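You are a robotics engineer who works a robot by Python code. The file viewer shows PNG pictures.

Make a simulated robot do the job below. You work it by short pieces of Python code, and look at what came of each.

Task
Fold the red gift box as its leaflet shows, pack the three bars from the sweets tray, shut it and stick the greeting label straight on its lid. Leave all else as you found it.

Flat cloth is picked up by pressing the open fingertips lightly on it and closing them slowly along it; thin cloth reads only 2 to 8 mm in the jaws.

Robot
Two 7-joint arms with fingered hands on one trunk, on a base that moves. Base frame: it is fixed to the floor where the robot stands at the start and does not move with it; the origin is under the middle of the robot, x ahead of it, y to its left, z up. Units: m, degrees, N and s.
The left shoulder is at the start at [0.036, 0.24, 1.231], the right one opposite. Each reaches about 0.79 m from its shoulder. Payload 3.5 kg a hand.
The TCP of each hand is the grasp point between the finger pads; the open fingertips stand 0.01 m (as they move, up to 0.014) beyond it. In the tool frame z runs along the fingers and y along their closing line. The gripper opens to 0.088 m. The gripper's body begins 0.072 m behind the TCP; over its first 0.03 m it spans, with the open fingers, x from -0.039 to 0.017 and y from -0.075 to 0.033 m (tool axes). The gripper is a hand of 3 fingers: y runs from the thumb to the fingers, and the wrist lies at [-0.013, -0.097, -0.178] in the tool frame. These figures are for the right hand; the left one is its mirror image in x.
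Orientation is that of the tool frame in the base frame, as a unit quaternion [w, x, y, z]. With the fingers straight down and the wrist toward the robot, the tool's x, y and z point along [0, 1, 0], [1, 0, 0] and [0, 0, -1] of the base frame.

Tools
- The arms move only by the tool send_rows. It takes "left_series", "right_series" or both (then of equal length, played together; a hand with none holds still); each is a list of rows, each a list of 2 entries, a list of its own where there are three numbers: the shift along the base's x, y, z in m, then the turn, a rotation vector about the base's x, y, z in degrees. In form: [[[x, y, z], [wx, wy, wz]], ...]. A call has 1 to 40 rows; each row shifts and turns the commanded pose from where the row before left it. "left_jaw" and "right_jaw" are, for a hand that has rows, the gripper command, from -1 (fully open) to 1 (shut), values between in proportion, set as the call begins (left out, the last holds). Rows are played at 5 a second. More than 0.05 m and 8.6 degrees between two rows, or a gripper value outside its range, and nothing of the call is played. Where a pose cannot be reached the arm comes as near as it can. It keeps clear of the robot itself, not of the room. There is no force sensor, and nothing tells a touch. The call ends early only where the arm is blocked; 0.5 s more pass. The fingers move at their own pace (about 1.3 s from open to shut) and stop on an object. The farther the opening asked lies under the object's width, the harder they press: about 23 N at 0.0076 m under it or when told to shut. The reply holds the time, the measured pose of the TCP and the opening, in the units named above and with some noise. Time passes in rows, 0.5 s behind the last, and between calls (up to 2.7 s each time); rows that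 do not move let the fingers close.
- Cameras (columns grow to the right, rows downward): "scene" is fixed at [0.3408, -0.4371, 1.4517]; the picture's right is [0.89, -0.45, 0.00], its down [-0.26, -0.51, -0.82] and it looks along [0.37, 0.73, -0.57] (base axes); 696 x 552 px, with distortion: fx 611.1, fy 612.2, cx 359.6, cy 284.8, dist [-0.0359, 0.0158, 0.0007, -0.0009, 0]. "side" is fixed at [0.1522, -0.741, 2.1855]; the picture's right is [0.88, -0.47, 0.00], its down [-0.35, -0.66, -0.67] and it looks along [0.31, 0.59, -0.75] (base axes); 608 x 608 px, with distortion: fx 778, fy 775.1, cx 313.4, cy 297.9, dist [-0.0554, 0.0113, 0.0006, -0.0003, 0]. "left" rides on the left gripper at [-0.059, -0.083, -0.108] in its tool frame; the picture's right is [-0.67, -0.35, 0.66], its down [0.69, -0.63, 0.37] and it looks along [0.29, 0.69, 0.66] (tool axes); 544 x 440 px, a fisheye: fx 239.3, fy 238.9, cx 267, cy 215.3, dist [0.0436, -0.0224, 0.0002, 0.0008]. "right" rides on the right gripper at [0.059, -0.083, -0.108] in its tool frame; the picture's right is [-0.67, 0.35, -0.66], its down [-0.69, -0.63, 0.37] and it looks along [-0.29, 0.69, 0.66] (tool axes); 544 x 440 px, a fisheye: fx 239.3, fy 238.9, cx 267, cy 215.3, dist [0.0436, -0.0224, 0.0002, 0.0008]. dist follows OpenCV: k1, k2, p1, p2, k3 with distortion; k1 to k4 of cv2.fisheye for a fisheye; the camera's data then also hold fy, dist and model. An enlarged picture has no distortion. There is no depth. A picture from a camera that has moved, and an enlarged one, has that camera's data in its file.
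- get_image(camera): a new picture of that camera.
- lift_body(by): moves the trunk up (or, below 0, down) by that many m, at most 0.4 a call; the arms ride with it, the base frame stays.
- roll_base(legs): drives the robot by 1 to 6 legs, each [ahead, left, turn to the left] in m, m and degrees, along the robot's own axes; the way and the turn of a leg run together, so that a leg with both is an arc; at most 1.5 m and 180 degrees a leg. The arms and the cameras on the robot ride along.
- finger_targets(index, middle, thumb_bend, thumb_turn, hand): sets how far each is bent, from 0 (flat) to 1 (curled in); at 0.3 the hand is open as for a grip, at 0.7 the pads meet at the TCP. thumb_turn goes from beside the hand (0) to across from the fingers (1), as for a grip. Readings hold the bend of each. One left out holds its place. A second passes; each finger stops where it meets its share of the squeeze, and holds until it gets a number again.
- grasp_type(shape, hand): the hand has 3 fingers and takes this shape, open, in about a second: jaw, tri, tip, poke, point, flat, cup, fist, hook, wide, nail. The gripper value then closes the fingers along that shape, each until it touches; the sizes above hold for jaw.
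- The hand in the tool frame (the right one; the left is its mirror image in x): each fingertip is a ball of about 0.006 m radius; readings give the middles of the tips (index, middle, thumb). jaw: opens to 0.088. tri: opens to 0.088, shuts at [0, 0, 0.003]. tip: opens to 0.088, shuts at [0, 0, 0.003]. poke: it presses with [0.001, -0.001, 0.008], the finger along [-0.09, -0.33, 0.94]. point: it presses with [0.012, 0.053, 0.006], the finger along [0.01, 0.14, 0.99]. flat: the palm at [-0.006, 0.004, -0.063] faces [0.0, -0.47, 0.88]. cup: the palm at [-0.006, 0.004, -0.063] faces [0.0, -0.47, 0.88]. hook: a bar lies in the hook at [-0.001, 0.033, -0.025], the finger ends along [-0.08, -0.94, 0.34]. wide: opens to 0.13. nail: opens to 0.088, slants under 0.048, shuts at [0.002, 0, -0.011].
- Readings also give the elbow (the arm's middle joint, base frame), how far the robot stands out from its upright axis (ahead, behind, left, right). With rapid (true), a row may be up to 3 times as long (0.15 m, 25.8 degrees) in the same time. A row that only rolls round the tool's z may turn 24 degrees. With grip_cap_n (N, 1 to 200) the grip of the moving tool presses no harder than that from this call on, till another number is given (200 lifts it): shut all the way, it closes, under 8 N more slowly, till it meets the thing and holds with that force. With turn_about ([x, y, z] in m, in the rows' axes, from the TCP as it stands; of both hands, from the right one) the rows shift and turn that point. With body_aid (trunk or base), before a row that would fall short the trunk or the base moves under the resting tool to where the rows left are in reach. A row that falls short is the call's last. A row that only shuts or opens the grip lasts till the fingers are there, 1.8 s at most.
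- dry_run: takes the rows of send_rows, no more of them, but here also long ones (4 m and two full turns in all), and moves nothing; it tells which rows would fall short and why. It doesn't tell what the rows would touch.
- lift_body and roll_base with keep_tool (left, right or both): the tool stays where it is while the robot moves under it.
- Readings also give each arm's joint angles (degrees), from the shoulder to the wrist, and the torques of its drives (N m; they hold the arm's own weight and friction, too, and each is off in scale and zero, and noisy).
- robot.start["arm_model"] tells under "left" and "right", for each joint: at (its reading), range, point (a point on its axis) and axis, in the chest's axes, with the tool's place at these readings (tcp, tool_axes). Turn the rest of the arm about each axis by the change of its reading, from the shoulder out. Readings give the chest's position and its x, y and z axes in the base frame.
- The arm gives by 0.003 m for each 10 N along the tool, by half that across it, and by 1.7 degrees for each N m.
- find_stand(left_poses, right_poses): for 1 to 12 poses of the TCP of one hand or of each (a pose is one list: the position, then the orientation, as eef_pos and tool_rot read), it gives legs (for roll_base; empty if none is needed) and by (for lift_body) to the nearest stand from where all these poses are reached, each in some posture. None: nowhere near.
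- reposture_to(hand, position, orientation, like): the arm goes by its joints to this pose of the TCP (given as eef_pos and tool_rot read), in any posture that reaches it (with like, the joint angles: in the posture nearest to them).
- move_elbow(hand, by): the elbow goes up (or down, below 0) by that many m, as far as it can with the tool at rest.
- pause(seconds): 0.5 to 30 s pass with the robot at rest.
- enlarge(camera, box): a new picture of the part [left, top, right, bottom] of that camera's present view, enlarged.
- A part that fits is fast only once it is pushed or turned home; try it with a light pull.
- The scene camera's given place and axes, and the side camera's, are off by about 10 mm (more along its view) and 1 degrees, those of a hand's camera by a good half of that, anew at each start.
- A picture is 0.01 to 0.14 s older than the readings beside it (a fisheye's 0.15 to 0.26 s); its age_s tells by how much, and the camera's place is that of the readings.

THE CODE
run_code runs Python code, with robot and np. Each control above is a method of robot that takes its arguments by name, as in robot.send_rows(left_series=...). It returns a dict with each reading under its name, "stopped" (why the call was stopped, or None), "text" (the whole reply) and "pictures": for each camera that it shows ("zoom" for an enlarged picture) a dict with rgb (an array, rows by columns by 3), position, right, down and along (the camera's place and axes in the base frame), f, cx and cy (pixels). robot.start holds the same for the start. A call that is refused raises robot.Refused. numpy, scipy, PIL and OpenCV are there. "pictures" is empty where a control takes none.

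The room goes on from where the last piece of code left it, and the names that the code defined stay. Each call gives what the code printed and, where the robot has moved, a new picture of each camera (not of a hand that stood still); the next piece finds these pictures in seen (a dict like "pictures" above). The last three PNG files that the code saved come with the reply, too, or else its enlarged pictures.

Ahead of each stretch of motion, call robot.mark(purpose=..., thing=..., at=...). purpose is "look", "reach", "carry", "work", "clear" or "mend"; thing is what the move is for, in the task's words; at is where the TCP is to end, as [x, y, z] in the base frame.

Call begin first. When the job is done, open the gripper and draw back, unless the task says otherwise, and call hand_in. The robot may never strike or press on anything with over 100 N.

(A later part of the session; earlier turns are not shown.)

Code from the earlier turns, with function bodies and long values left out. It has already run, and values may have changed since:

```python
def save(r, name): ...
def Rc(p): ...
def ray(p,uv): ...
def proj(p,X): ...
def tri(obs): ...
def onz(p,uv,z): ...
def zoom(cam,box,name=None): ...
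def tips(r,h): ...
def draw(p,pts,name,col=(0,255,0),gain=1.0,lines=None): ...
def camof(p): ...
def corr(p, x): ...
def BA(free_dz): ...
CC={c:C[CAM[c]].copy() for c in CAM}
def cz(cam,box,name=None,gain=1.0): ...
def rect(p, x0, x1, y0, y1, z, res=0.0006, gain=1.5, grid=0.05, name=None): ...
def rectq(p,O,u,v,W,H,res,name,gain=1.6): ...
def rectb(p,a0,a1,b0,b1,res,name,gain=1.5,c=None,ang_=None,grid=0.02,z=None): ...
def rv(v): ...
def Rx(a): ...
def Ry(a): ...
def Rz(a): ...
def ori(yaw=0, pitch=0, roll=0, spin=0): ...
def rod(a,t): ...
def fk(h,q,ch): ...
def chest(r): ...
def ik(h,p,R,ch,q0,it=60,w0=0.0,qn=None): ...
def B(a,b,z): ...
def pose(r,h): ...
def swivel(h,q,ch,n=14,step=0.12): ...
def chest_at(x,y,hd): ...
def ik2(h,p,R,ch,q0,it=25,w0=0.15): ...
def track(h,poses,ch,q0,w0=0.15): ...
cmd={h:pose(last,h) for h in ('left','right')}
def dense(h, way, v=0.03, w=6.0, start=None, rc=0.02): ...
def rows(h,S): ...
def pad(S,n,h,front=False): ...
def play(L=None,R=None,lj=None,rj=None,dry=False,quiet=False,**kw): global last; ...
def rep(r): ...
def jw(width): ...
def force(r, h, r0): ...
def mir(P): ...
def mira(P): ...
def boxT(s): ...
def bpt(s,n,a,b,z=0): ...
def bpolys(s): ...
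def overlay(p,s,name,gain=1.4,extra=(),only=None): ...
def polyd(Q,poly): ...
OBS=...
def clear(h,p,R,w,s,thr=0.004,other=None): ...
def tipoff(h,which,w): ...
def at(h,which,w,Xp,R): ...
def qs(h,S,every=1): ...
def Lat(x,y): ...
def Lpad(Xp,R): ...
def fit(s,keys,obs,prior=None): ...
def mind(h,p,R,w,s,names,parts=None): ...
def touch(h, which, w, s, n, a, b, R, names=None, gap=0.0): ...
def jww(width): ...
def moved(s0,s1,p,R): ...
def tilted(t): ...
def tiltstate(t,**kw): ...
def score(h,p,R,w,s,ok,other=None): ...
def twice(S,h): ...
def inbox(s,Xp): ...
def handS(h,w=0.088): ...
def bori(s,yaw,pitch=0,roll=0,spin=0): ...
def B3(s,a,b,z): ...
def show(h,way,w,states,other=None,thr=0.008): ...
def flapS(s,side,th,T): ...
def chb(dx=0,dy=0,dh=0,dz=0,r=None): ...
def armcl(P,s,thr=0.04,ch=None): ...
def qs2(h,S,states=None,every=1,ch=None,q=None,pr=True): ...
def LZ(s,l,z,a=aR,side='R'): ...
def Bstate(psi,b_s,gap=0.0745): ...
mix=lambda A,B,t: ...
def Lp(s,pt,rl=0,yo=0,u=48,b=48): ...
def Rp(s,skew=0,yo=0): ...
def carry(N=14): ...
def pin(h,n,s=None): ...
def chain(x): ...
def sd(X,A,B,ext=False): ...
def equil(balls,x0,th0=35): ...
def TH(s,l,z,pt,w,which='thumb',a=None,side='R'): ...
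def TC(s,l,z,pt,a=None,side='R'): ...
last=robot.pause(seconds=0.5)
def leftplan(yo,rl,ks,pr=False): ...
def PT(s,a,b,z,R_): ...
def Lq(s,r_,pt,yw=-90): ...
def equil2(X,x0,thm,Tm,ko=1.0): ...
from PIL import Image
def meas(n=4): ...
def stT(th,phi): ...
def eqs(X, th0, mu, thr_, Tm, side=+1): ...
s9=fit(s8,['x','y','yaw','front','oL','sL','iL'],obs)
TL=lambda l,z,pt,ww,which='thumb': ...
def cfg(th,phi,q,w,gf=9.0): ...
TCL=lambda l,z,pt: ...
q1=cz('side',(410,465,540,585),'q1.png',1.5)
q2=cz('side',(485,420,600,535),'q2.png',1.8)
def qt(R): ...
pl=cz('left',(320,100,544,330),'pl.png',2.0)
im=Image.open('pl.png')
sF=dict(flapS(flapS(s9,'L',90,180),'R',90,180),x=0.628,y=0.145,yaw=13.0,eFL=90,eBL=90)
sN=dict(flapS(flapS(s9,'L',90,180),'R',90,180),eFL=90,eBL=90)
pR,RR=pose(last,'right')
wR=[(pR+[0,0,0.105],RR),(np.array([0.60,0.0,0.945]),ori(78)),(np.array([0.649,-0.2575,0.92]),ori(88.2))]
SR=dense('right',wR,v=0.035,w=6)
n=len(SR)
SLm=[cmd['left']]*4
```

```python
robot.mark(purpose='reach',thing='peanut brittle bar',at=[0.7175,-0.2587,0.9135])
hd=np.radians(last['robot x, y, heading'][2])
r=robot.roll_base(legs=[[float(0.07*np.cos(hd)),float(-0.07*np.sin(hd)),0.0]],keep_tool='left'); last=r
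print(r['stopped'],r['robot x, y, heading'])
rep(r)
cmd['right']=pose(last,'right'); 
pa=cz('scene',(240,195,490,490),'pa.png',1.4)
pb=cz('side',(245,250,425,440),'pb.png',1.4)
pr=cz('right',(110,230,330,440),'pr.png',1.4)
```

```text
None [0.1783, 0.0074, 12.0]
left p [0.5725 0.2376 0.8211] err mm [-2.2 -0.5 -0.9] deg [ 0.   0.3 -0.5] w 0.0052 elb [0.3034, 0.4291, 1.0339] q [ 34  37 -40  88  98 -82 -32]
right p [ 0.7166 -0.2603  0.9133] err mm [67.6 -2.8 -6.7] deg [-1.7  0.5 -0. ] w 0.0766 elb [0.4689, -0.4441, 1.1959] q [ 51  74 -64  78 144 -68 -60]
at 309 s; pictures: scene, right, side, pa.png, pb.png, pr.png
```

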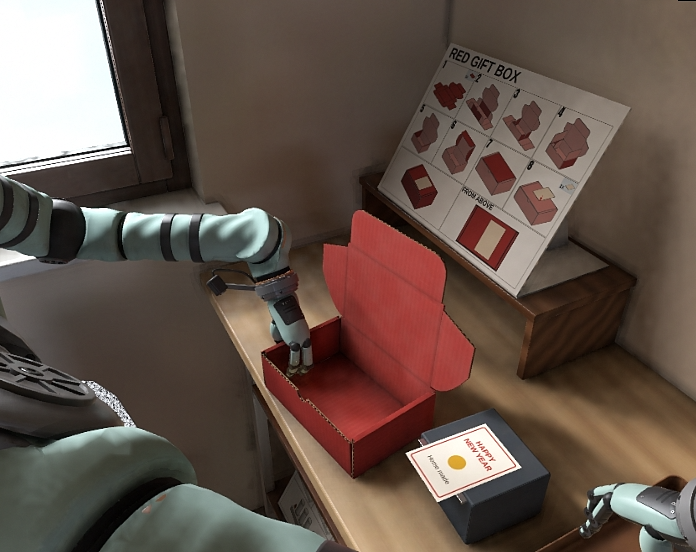

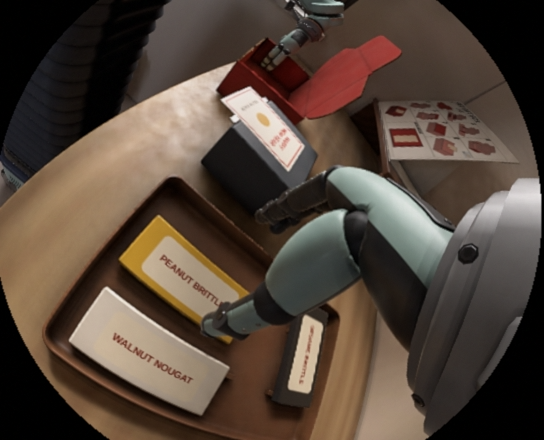

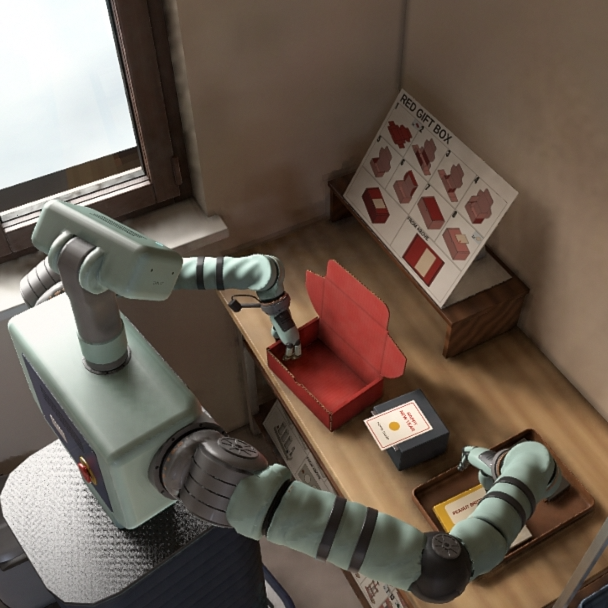

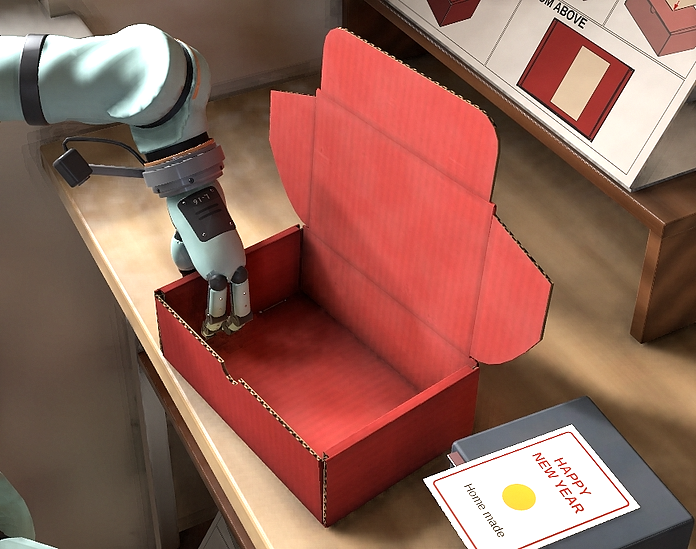

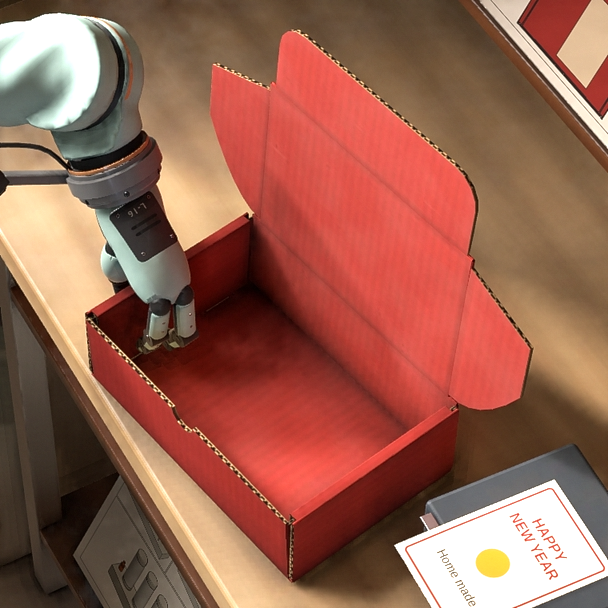

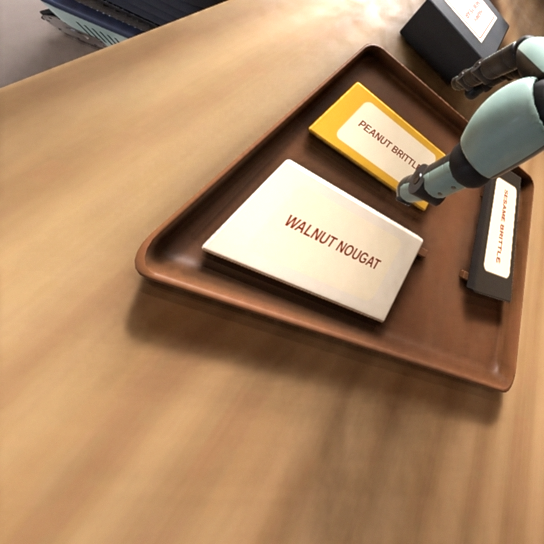

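```python
obs=[(pa,'front',(-137,105.7),(158,296)),(pa,'front',(-137,-105.7),(322,459)),(pa,'floor',(-70,-108),(326,526)),(pa,'floor',(-70,107),(163,353)),(pa,'dL',(244,156),(271,91)),(pa,'dR',(244,-156),(552,283)),(pa,'lid',(270,-97),(495,206)),(pa,'lid',(270,97),(318,91)),(pa,'oR',(70.5,-175),(478,365)),
(pb,'front',(-137,105.7),(89,318)),(pb,'front',(-137,-105.7),(289,522)),(pb,'floor',(-70,-108),(293,581)),(pb,'floor',(-70,107),(92,371)),(pb,'dL',(244,156),(214,65)),(pb,'dR',(244,-156),(531,347)),(pb,'lid',(270,-97),(473,259)),(pb,'lid',(270,97),(272,84)),(pb,'oR',(70.5,-175),(457,408))]
sG=fit(sF,['x','y','yaw','front','back','lid','dL','dR'],obs)
overlay(pb,sG,'ob.png')
print([inbox(sG,t) for t in tips(last,'left')])
for n,uvs in [('white',[(289,158),(424,239),(383,319),(201,247)]),('yellow',[(359,82),(308,128)]),('rim',[(137,265),(300,324),(505,388)])]:
    print(n,[np.round(onz(pr,u,0.825 if n!='rim' else 0.822)[:2],4) for u in uvs])
print([tri([(pr,u),(q1,v)]) for u,v in [((289,158),(228,374)),((424,239),(489,234)),((383,319),(569,349)),((201,247),(308,497)),((359,82),(109,214)),((308,128),(181,334))]])
```

```text
{'x': 0.6198, 'y': 0.1424, 'yaw': 11.4, 'front': 88.0, 'back': 89.5, 'lid': -5.2, 'dL': 1.2, 'dR': 1.2} res [-1 -1  0  0  0  1  2  4  1  0  0  0  0  0  0  1  0  1 -1 -1  0  0 -1  0  2  4 -1 -1  0  0  0  0  1  0  0 -2]
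[array([-34.,  97.,  16.]), array([-19.,  97.,  15.]), array([-29., 113.,  18.])]
white [array([ 0.659 , -0.3078]), array([ 0.7894, -0.3069]), array([ 0.7825, -0.3599]), array([ 0.6591, -0.3621])]
yellow [array([ 0.6554, -0.2281]), array([ 0.6533, -0.2851])]
rim [array([ 0.6438, -0.3758]), array([ 0.7316, -0.3754]), array([ 0.9298, -0.3693])]
[(array([ 0.6591, -0.3085,  0.8304]), [0.0, 0.0]), (array([ 0.79  , -0.3068,  0.8241]), [0.0, 0.0]), (array([ 0.7888, -0.3605,  0.8178]), [0.0018, 0.0018]), (array([ 0.6595, -0.3624,  0.8249]), [0.0005, 0.0005]), (array([ 0.6558, -0.2291,  0.8286]), [0.0008, 0.0008]), (array([ 0.6533, -0.2853,  0.8273]), [0.0004, 0.0004])]
at 309 s; pictures: ob.png
```

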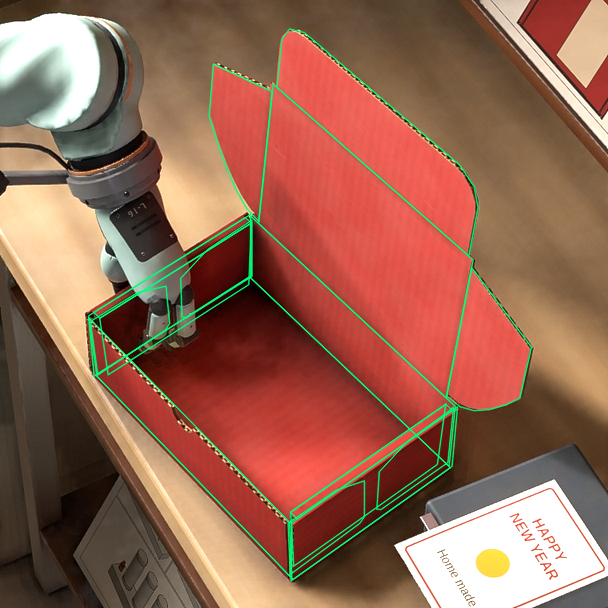

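```python
BAR={'yellow':(np.array([0.7186,-0.2572]),88.2),'white':(np.array([0.7240,-0.3345]),90.2),'dark':(np.array([0.8827,-0.2535]),6.8)}
def smooth(h,way,v=0.04,w=7.5,start=None,rc=0.03):
    # polyline with rounded corners, eased at both ends
    p0,R0=start if start is not None else cmd[h]
    Pw=[np.array(p0,float)]+[np.array(x[0],float) for x in way]; Rw=[R0]+[x[1] for x in way]
    pts=[];Rs=[]
    for i in range(len(Pw)-1):
        for t in np.linspace(0,1,40,endpoint=False): pts.append(Pw[i]+(Pw[i+1]-Pw[i])*t); Rs.append(mix(Rw[i],Rw[i+1],t))
    pts.append(Pw[-1]);Rs.append(Rw[-1]); pts=np.array(pts)
    for i in range(1,len(Pw)-1):
        a=min(rc/max(np.linalg.norm(Pw[i]-Pw[i-1]),1e-6),0.5); b=min(rc/max(np.linalg.norm(Pw[i+1]-Pw[i]),1e-6),0.5)
        i0=40*i-int(a*40); i1=40*i+int(b*40); A=pts[i0].copy();B=pts[i1].copy()
        for k in range(i0,i1+1):
            t=(k-i0)/max(i1-i0,1); pts[k]=(1-t)**2*A+2*t*(1-t)*Pw[i]+t*t*B
    d=np.r_[0,np.cumsum([max(np.linalg.norm(pts[i+1]-pts[i])/v,np.degrees((Rs[i+1]*Rs[i].inv()).magnitude())/w,1e-9) for i in range(len(pts)-1)])]
    n=int(np.ceil(d[-1]+1.0)); sp=np.ones(n)
    if n>2: sp[0]=sp[-1]=0.5
    T=np.cumsum(sp)/sp.sum()*d[-1]; out=[]
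    for t in T:
        i=min(max(np.searchsorted(d,t-1e-9),1),len(d)-1); s_=(t-d[i-1])/(d[i]-d[i-1])
        out.append((pts[i-1]+(pts[i]-pts[i-1])*s_,mix(Rs[i-1],Rs[i],s_)))
    return out
def grasp(n): c,yw=BAR[n]; return (np.array([*c,0.8222]),ori(yw))
def place(k): p=B3(sG,2,-14,0); return (np.array([p[0],p[1],0.8142+0.0126*k]),bori(sG,0))
def carryway(n,k):
    g=grasp(n); pl_=place(k)
    return [(g[0]+[0,0,0.075],g[1]),(np.array([0.655,-0.10,0.925]),ori(50 if n!='dark' else 9)),(np.array([pl_[0][0]-0.004,pl_[0][1]-0.05,0.92]),pl_[1]),(pl_[0]*[1,1,0]+[0,0,0.90],pl_[1]),pl_]
S=smooth('right',carryway('yellow',0),start=grasp('yellow'))
oL_=(*pose(last,'left'),0.009)
for p,R_ in S: print(np.round(p,3),clear('right',p,R_,0.056,sG,0.02,other=oL_))
qs2('right',S,sG,every=2)
```

```text
[ 0.719 -0.257  0.842] {}
[ 0.718 -0.255  0.882] {}
[ 0.711 -0.238  0.9  ] {}
[ 0.7   -0.211  0.905] {}
[ 0.688 -0.18   0.911] {}
[ 0.675 -0.15   0.916] {}
[ 0.663 -0.119  0.922] {}
[ 0.653 -0.087  0.924] {}
[ 0.646 -0.052  0.924] {}
[ 0.639 -0.017  0.923] {}
[0.632 0.017 0.922] {}
[0.626 0.052 0.921] {}
[0.623 0.073 0.919] {}
[0.623 0.111 0.907] {}
[0.625 0.129 0.874] {'middle-lid': 14}
[0.625 0.129 0.834] {'middle-back': 10, 'middle-lid': 10, 'HANDS cam-palm': 50}
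[0.625 0.129 0.814] {'index-floor': 2, 'middle-floor': 2, 'thumb-floor': 2, 'middle-back': 10, 'middle-lid': 18, 'index-table': 5, 'middle-table': 5, 'thumb-table': 5, 'HANDS cam-palm': 40}
1 [ 0.718 -0.255  0.882] [ 42  67 -52  73 138 -72 -60] err 0.000 elb [ 0.47 -0.43  1.15] wr [ 0.73 -0.35  1.06] {}
3 [ 0.7   -0.211  0.905] [ 37  70 -46  90 122 -60 -38] err 0.000 elb [ 0.45 -0.45  1.15] wr [ 0.69 -0.31  1.08] {}
5 [ 0.675 -0.15   0.916] [ 39  71 -50 106  93 -50   1] err 0.000 elb [ 0.45 -0.45  1.16] wr [ 0.64 -0.24  1.09] {}
7 [ 0.653 -0.087  0.924] [ 40  63 -51 117  68 -62  44] err 0.000 elb [ 0.47 -0.42  1.13] wr [ 0.6  -0.17  1.1 ] {}
9 [ 0.639 -0.017  0.923] [ 43  48 -53 118  57 -86  76] err 0.000 elb [ 0.49 -0.36  1.08] wr [ 0.56 -0.08  1.1 ] {}
11 [0.626 0.052 0.921] [  46   29  -55  112   54 -109  101] err 0.000 elb [ 0.5  -0.27  1.05] wr [0.54 0.01 1.1 ] {}
13 [0.623 0.111 0.907] [  48   16  -56   99   49 -114  107] err 0.000 elb [ 0.49 -0.2   1.03] wr [0.53 0.08 1.08] {}
15 [0.625 0.129 0.834] [ 45  11 -60  86  36 -98 102] err 0.000 elb [ 0.47 -0.18  1.01] wr [0.53 0.1  1.01] {}
16 [0.625 0.129 0.814] [ 43  10 -60  83  32 -94 100] err 0.000 elb [ 0.46 -0.18  1.  ] wr [0.53 0.1  0.99] {}
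at 309 s; pictures: none, as the robot has not moved
```

```python
def place(k): p=B3(sG,-3,-12,0); return (np.array([p[0],p[1],0.8142+0.0126*k]),bori(sG,0))
g=grasp('yellow')
S=smooth('right',[(g[0]+[0,0,0.04],g[1]),g],v=0.022,rc=0.01)
play(R=S+smooth('right',carryway('yellow',0),start=g),dry=True)
robot.mark(purpose='reach',thing='peanut brittle bar',at=[float(x) for x in g[0]])
r=play(R=S,rj=jw(0.066))
print(tips(last,'right'))
r=play(R=[g]*2,rj=1,grip_cap_n=14)
print(tips(last,'right'))
pr=cz('right',(170,170,330,330),'pr.png',1.4)
```

```text
23 rows; every row is in reach
right fingertips at the last pose, as now bent (base frame): [[0.659, 0.143, 0.809], [0.663, 0.13, 0.81], [0.576, 0.121, 0.812]]
left p [0.574  0.2379 0.8209] err mm [-0.7 -0.2 -1.1] deg [ 0.   0.4 -0.3] w 0.0049 elb [0.3034, 0.4291, 1.0339] q [ 35  37 -40  88  98 -82 -32]
right p [ 0.7188 -0.257   0.8212] err mm [ 0.2  0.2 -1. ] deg [-0.1  0.  -0. ] w 0.0696 elb [0.4775, -0.4115, 1.1322] q [ 44  63 -62  64 143 -66 -72]
[[ 0.7152 -0.2155  0.8156]
 [ 0.7291 -0.2184  0.8187]
 [ 0.7174 -0.2949  0.8179]]
left p [0.5739 0.2378 0.821 ] err mm [-0.8 -0.3 -1. ] deg [ 0.   0.4 -0.5] w 0.0048 elb [0.3034, 0.4291, 1.0339] q [ 35  37 -40  88  98 -82 -32]
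right p [ 0.7185 -0.257   0.8213] err mm [-0.1  0.2 -0.9] deg [-0.1  0.   0.1] w 0.0628 elb [0.4775, -0.4115, 1.1322] q [ 44  63 -62  64 143 -66 -72]
[[ 0.7146 -0.2202  0.8174]
 [ 0.729  -0.22    0.8189]
 [ 0.7173 -0.2939  0.8191]]
at 312 s; pictures: scene, right, side, pr.png
```

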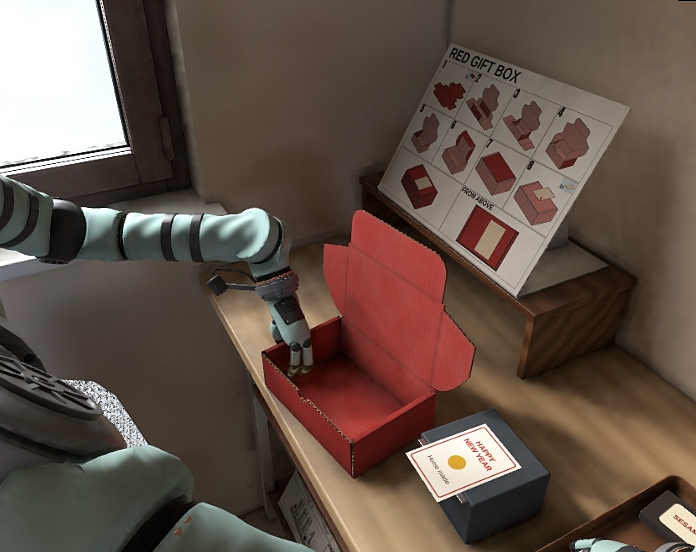

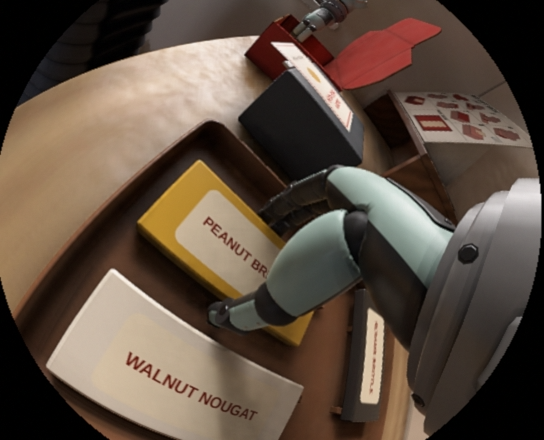

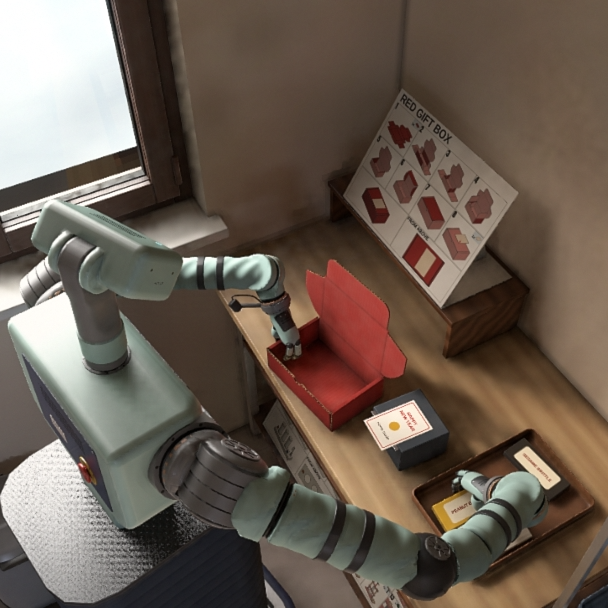

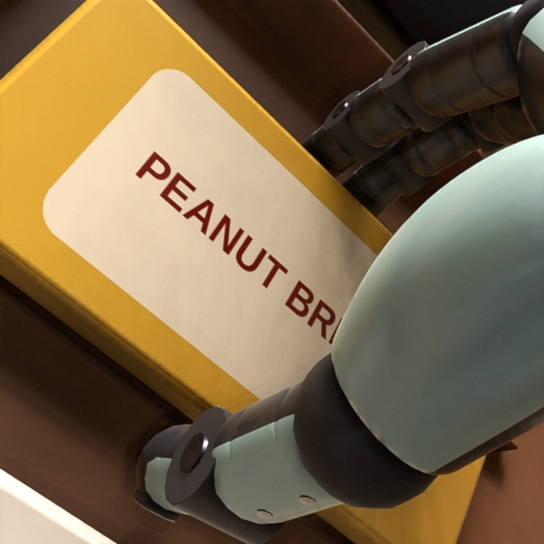

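```python
r=robot.pause(seconds=0.5); last=r; rep(r); print(tips(last,'right'),last['right_bend'])
pr=cz('right',(170,170,330,330),'pr.png',1.4)
```

```text
left p [0.5738 0.2378 0.821 ] err mm [-0.9 -0.3 -1. ] deg [ 0.   0.4 -0.5] w 0.0048 elb [0.3034, 0.4291, 1.0339] q [ 35  37 -40  88  98 -82 -32]
right p [ 0.7185 -0.2574  0.8217] err mm [-0.1 -0.2 -0.5] deg [-0.2 -0.1 -0. ] w 0.0542 elb [0.4792, -0.4147, 1.1349] q [ 44  63 -62  64 143 -66 -72]
[[ 0.7142 -0.2288  0.8193]
 [ 0.7281 -0.2252  0.8188]
 [ 0.7171 -0.2917  0.8191]] [0.49, 0.46, 0.43, 0.99]
at 313 s; pictures: scene, right, side, pr.png
```

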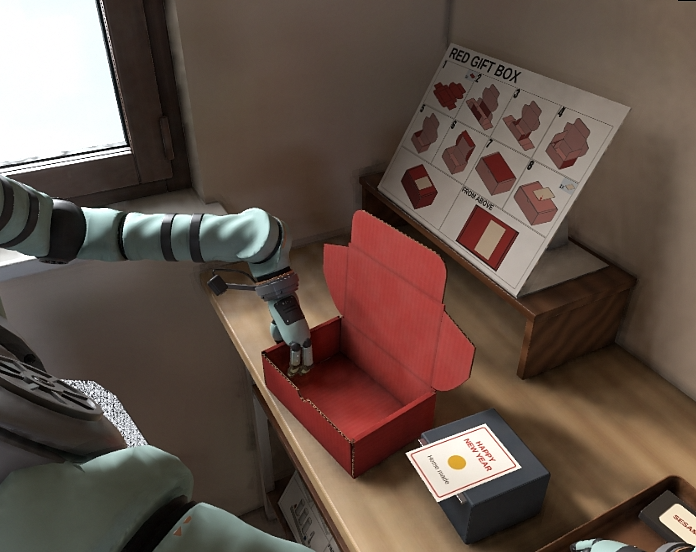

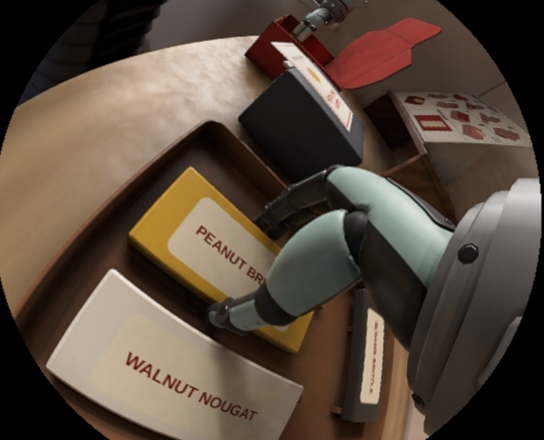

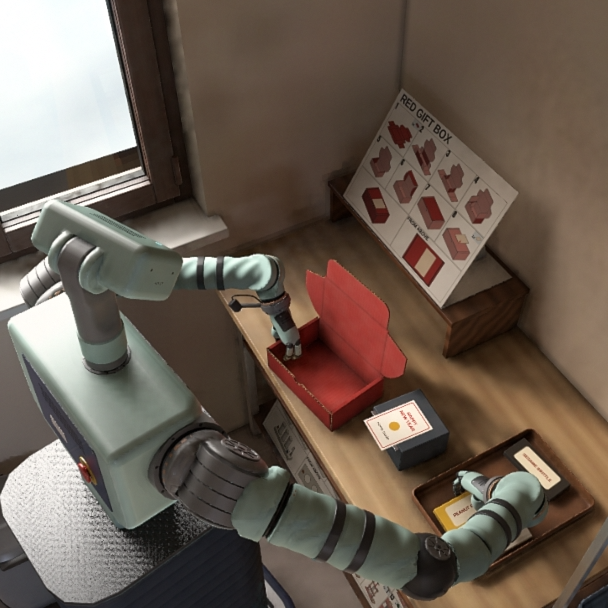

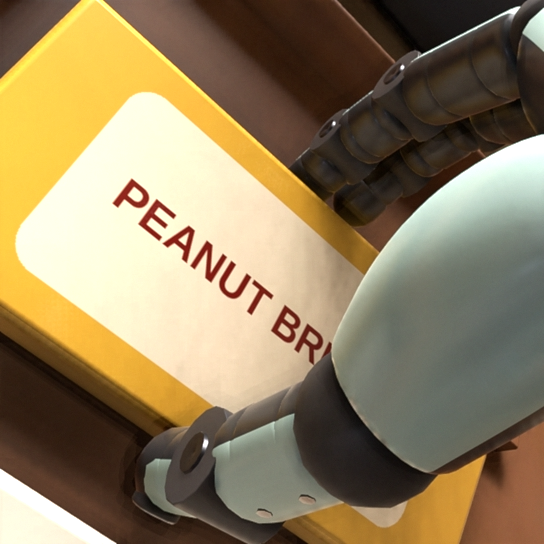

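```python
r=robot.pause(seconds=0.5); last=r; print(last['right_width'],tips(last,'right'),last['right_bend'])
S=smooth('right',carryway('yellow',0)[:-1],v=0.035,w=7)
robot.mark(purpose='carry',thing='peanut brittle bar',at=[float(x) for x in place(0)[0]])
if 0.048<last['right_width']<0.058:
    r=play(R=S)
    print(tips(last,'right'),last['right_bend'])
    pa=cz('scene',(240,260,450,460),'pa.png',1.4)
    pb=cz('side',(245,280,405,440),'pb.png',1.4)
```

```text
0.0444 [[ 0.7127 -0.2291  0.8215]
 [ 0.7273 -0.2275  0.8224]
 [ 0.7156 -0.2862  0.8225]] [0.51, 0.5, 0.49, 1.0]
at 313 s; pictures: scene, right, side
```

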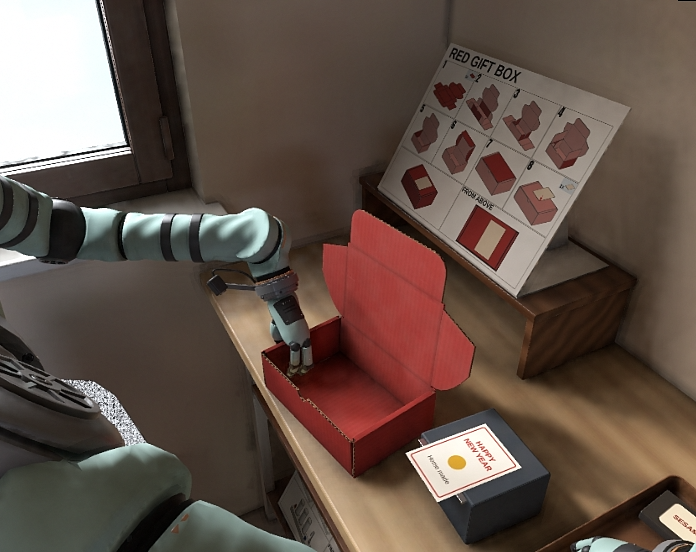

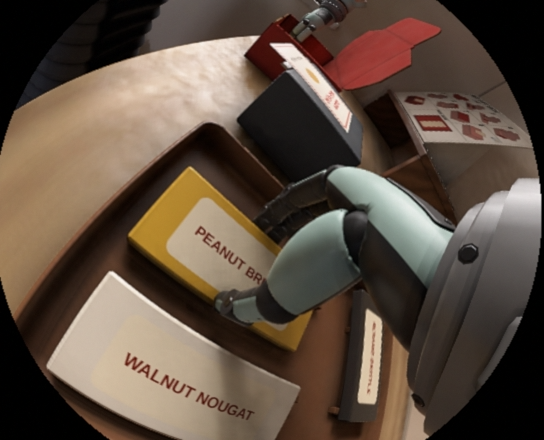

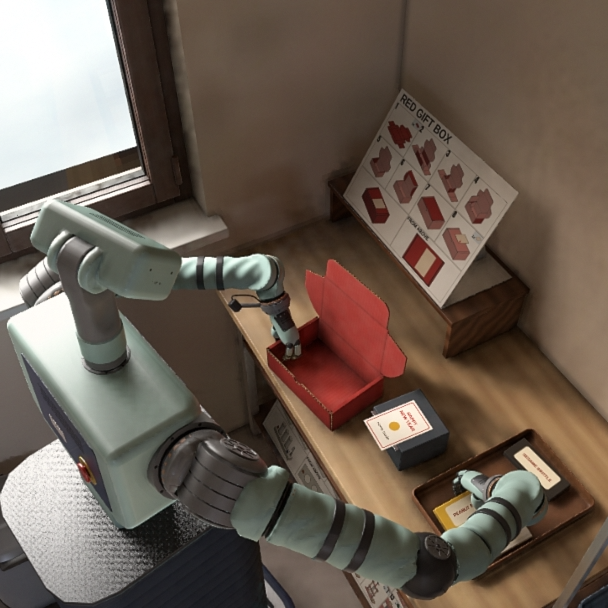

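```python
rep(last); print(last['right_joint torques'])
pr=cz('right',(170,170,330,330),'pr.png',1.4)
pb=cz('side',(420,455,500,545),'pb.png',1.6)
overlay(pr,sG,'o.png',extra=list(tips(last,'right')),only=['none'])
```

```text
left p [0.5736 0.2384 0.8208] err mm [-1.1  0.3 -1.2] deg [-0.1  0.4 -0.3] w 0.0048 elb [0.3034, 0.4291, 1.0339] q [ 35  37 -40  87  98 -82 -32]
right p [ 0.717  -0.2556  0.8252] err mm [-1.6  1.6  3. ] deg [-0.1  0.  -0. ] w 0.0444 elb [0.4753, -0.4132, 1.1341] q [ 44  63 -62  64 142 -66 -72]
[9.47, 8.68, 3.26, 0.14, -0.2, 0.02, -0.14]
at 313 s; pictures: pr.png, pb.png, o.png
```

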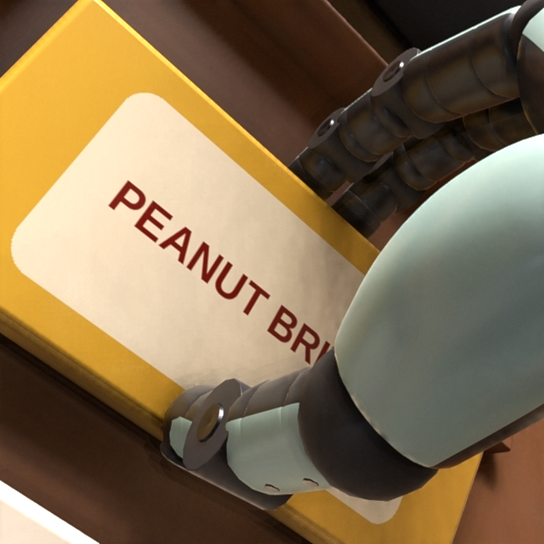

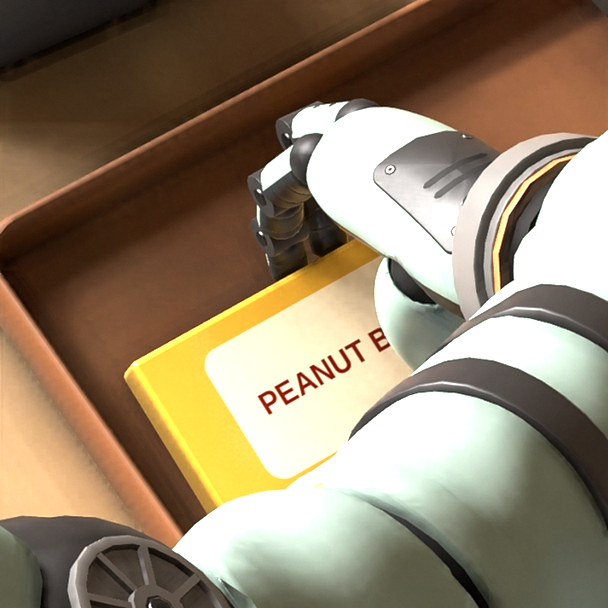

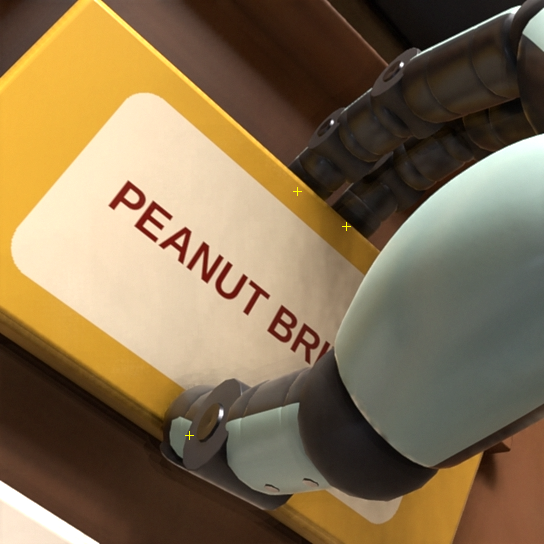

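```python
pr=cz('right',(110,240,320,440),'pr.png',1.2)
pr2=cz('right',(120,155,220,255),'pr2.png',1.4)
pr3=cz('right',(290,290,400,430),'pr3.png',1.8)
```

```text
at 313 s; pictures: pr.png, pr2.png, pr3.png
```

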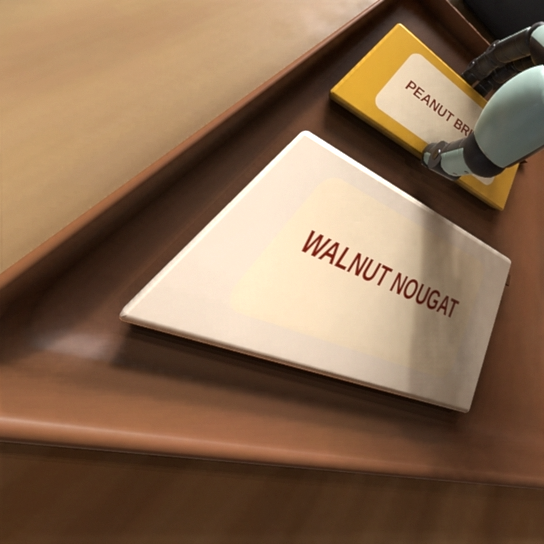

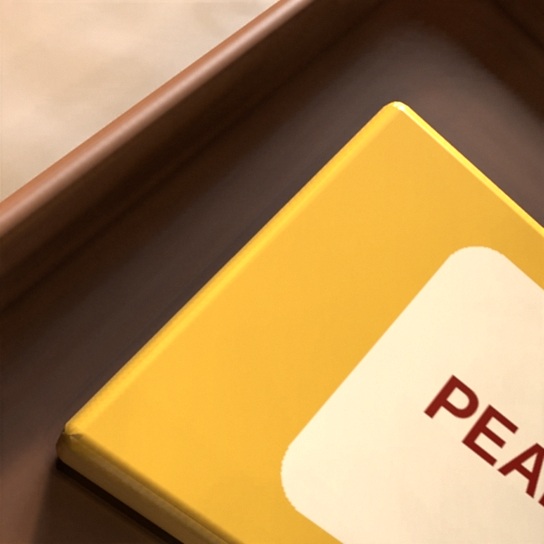

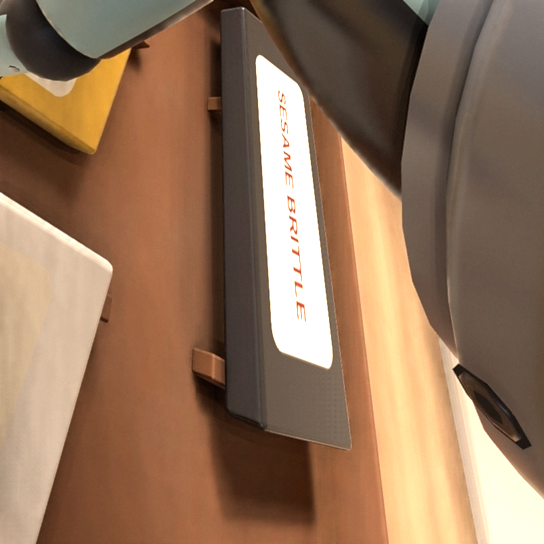

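```python
for u,v in [((305,130),(226,375)),((511,261),(489,233)),((470,411),(570,350)),((120,317),(307,499))]: print('white',tri([(pr,u),(q1,v)]))
for u,v in [((243,7),(103,164)),((266,431),(344,416)),((351,449),(449,339)),((228,412),(340,430)),((221,10),(97,179)),((195,349),(305,415))]: print('dark',tri([(pr3,u),(q2,v)]))
for z in [0.825,0.82,0.815]:
    X=np.array([onz(pr,u,z) for u in [(305,130),(511,261),(470,411),(120,317)]]); E=np.roll(X,-1,0)-X; print(z,np.round(X.mean(0),4),np.round(np.linalg.norm(E,axis=1),4))
    X=np.array([onz(pr2,u,z) for u in [(397,100),(66,428)]]); print('  yellow',np.round(X,4),np.linalg.norm(X[0]-X[1]))
print(tri([(pr2,(397,101)),(pb,(133,362))]))
print(CC)
```

```text
white (array([ 0.6601, -0.3073,  0.8253]), [0.0004, 0.0004])
white (array([ 0.7895, -0.307 ,  0.8257]), [0.0001, 0.0001])
white (array([ 0.7909, -0.3604,  0.8163]), [0.0006, 0.0006])
white (array([ 0.6613, -0.3615,  0.8187]), [0.0001, 0.0001])
dark (array([ 0.8494, -0.1926,  0.8236]), [0.0005, 0.0005])
dark (array([ 0.8622, -0.3207,  0.8261]), [0.0, 0.0])
dark (array([ 0.9176, -0.3138,  0.8245]), [0.0, 0.0])
dark (array([ 0.8642, -0.3203,  0.8131]), [0.0003, 0.0003])
dark (array([ 0.8488, -0.1927,  0.8129]), [0.0005, 0.0005])
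dark (array([ 0.8611, -0.308 ,  0.8033]), [0.0013, 0.0013])
0.825 [ 0.7232 -0.3333  0.825 ] [0.1301 0.0525 0.1198 0.0522]
  yellow [[ 0.6538 -0.2313  0.825 ]
 [ 0.656  -0.2896  0.825 ]] 0.058382750715127066
0.82 [ 0.7259 -0.3333  0.82  ] [0.136  0.0549 0.1252 0.0546]
  yellow [[ 0.6534 -0.2268  0.82  ]
 [ 0.6556 -0.2877  0.82  ]] 0.06102346093250018
0.815 [ 0.7286 -0.3334  0.815 ] [0.1419 0.0572 0.1306 0.0569]
  yellow [[ 0.6529 -0.2222  0.815 ]
 [ 0.6553 -0.2859  0.815 ]] 0.0636641711498733
(array([ 0.6545, -0.2341,  0.8285]), [0.0005, 0.0005])
{'scene': array([ 0.0044, -0.0018,  0.0017,  0.0152,  0.0013, -0.0019]), 'side': array([-0.0017, -0.0052,  0.0034,  0.0015, -0.0144,  0.0018]), 'left': array([-0.0059, -0.0031,  0.0104,  0.0073,  0.0008, -0.0072]), 'right': array([ 0.0071, -0.0001,  0.0044,  0.0151,  0.0062,  0.0011])}
at 313 s; pictures: none, as the robot has not moved
```

```python
OBS['white']=([0.66,-0.325,0.813],[0.79,-0.307,0.8255]); OBS['tray']=([0.64,-0.37,0.8],[0.93,-0.18,0.805])
def TT(x,y,z,pt,w,yw=88.2,which='thumb'): return at('right',which,w,np.array([x,y,z]),ori(yw,pt))
wY=[TT(0.718,-0.2965,0.822,0,0.068),TT(0.718,-0.2955,0.8155,2,0.068),TT(0.718,-0.2895,0.8115,7,0.068)]
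for p,R_ in wY: print(np.round(p,4),np.round(p+R_.apply(tipoff('right','fingers',0.068)),4),clear('right',p,R_,0.068,None,0.01))
Cc,rr,nn=handS('right',0.068); print(np.round(np.c_[Cc[nn=='thumb'],rr[nn=='thumb']]*1000,1))
Cc,rr,nn=handS('right',0.056); print(np.round(np.c_[Cc[nn=='thumb'],rr[nn=='thumb']]*1000,1)[-6:])
```

```text
[ 0.7193 -0.2563  0.825 ] [ 0.7225 -0.2162  0.822 ] {'thumb-white': 4}
[ 0.7193 -0.2554  0.8199] [ 0.7225 -0.2153  0.8183] {'thumb-table': 9, 'thumb-white': 5, 'index-tray': 7, 'middle-tray': 7, 'thumb-tray': 4}
[ 0.7192 -0.25    0.8194] [ 0.7225 -0.2098  0.8213] {'thumb-table': 5, 'thumb-white': 9, 'thumb-tray': 0}
[[  5.  -26.  -75.   14. ]
 [  3.8 -28.4 -66.7  13.5]
 [  2.5 -30.8 -58.5  13. ]
 [  1.2 -33.2 -50.2  12.5]
 [ -0.  -35.5 -41.9  12. ]
 [ -0.  -35.5 -41.9  12. ]
 [ -0.  -36.5 -35.2  11. ]
 [ -0.  -37.4 -28.5  10. ]
 [ -0.  -38.4 -21.8   9. ]
 [ -0.  -39.3 -15.1   8. ]
 [ -0.  -39.3 -15.1   8. ]
 [ -0.  -39.5 -10.6   7.5]
 [ -0.  -39.8  -6.    7. ]
 [ -0.  -40.   -1.5   6.5]
 [ -0.  -40.2   3.    6. ]]
[[ -0.  -35.9 -14.5   8. ]
 [ -0.  -35.9 -14.5   8. ]
 [ -0.  -35.5 -10.2   7.5]
 [ -0.  -35.1  -5.8   7. ]
 [ -0.  -34.6  -1.4   6.5]
 [ -0.  -34.2   3.    6. ]]
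at 313 s; pictures: none, as the robot has not moved
```

```python
wY=[TT(0.718,-0.2965,0.8215,0,0.068),TT(0.718,-0.2955,0.8150,3,0.068),TT(0.718,-0.2915,0.8108,8,0.068)]
robot.mark(purpose='mend',thing='peanut brittle bar',at=[float(x) for x in wY[-1][0]])
r=play(R=[wY[0]]*4+dense('right',wY[1:],v=0.004,w=3,start=wY[0]),rj=jw(0.066))
print(tips(last,'right'),last['time_s'])
gY=(wY[-1][0]+[0,-0.002,0],wY[-1][1])
r=play(R=[cmd['right']],rj=1,grip_cap_n=14)
print(tips(last,'right'),last['time_s'],last['right_bend'])
pr=cz('right',(170,170,330,330),'pr.png',1.4)
```

```text
left p [0.574  0.2378 0.8211] err mm [-0.7 -0.3 -0.9] deg [ 0.   0.4 -0.5] w 0.0042 elb [0.3039, 0.4331, 1.0326] q [ 35  38 -40  88  98 -83 -31]
right p [ 0.7192 -0.2525  0.8195] err mm [-0.  -0.4  0.1] deg [-0.1  0.1  0.1] w 0.0648 elb [0.4692, -0.4065, 1.1127] q [ 39  59 -53  57 149 -73 -78]
[[ 0.7153 -0.2123  0.8221]
 [ 0.7294 -0.2136  0.8223]
 [ 0.7181 -0.2932  0.8119]] 315.1
left p [0.5739 0.2378 0.821 ] err mm [-0.8 -0.3 -1. ] deg [ 0.   0.4 -0.5] w 0.0042 elb [0.3032, 0.4295, 1.0304] q [ 35  38 -40  88  98 -83 -31]
right p [ 0.7191 -0.2524  0.8196] err mm [-0.1 -0.3  0.2] deg [-0.1  0.1  0.1] w 0.0541 elb [0.4692, -0.4065, 1.1127] q [ 39  59 -53  57 149 -73 -78]
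[[ 0.7147 -0.2299  0.82  ]
 [ 0.7285 -0.2298  0.8195]
 [ 0.7178 -0.2936  0.8109]] 316.8 [0.55, 0.54, 0.36, 0.99]
at 317 s; pictures: scene, right, side, pr.png
```

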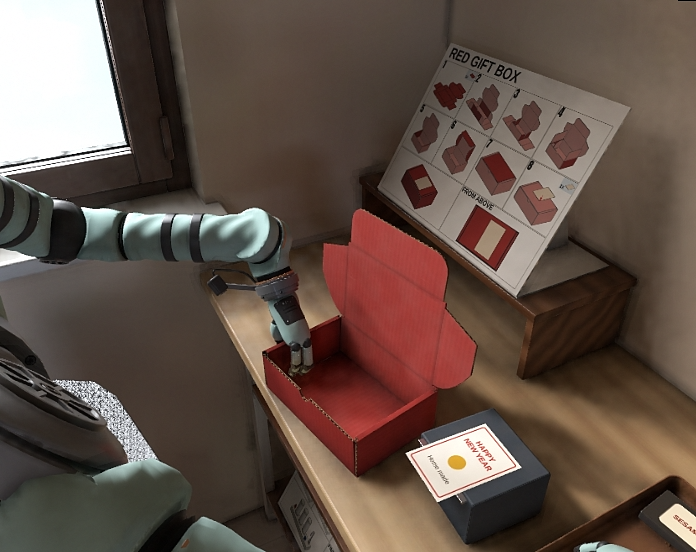

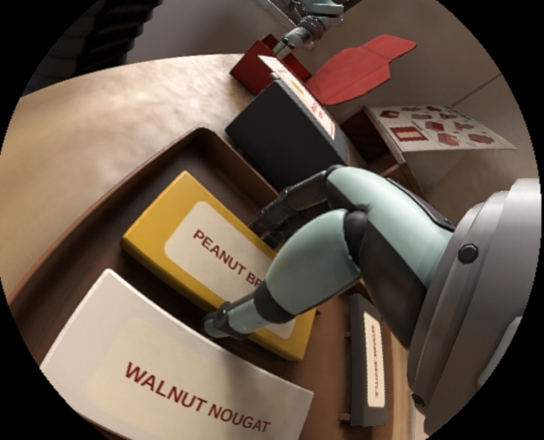

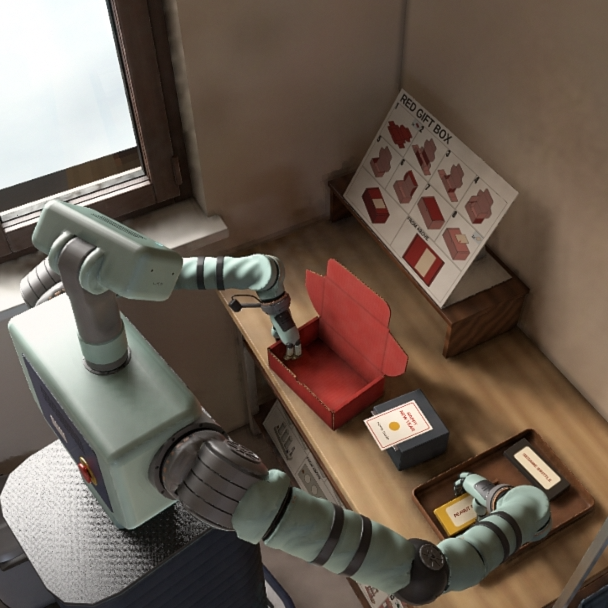

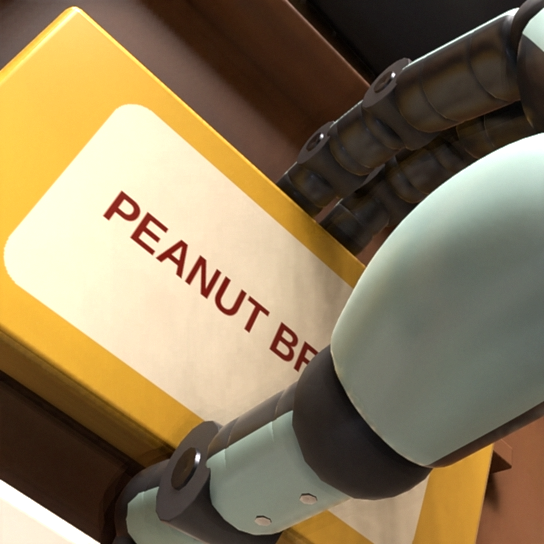

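```python
def carryway2(g,k,offy,mid_yaw):
    p=B3(sG,-3-offy*1000,-12,0); Rb=bori(sG,0); pl_=(np.array([p[0],p[1],0.8138+0.0123*k]),Rb)
    return [(g[0]+[0,0,0.08],g[1]),(np.array([0.655,-0.10,0.925]),ori(mid_yaw)),(np.array([pl_[0][0]-0.004,pl_[0][1]-0.045,0.92]),Rb),(pl_[0]*[1,1,0]+[0,0,0.895],Rb),pl_]
wc=carryway2(cmd['right'],0,-0.009,50)
S=smooth('right',wc[:-1],v=0.035,w=7)
robot.mark(purpose='carry',thing='peanut brittle bar',at=[float(x) for x in wc[-1][0]])
r=play(R=S)
print(tips(last,'right'),last['right_bend'])
pa=cz('scene',(240,195,490,490),'pa.png',1.4)
pb=cz('side',(245,250,425,440),'pb.png',1.4)
```

```text
left p [0.5739 0.2395 0.8197] err mm [-0.8  1.4 -2.3] deg [-0.1  0.4 -0.3] w 0.0042 elb [0.3023, 0.4302, 1.0332] q [ 34  37 -40  88  98 -82 -32]
right p [0.6265 0.1338 0.895 ] err mm [-1.6  1.9  0. ] deg [-0.3  0.4 -0.1] w 0.0522 elb [0.5251, -0.1852, 1.0801] q [  60   18  -69   94   55 -106  116]
[[0.6473 0.1431 0.8921]
 [0.6503 0.1297 0.8917]
 [0.5863 0.125  0.8916]] [0.55, 0.55, 0.39, 1.0]
at 321 s; pictures: scene, right, side, pa.png, pb.png
```

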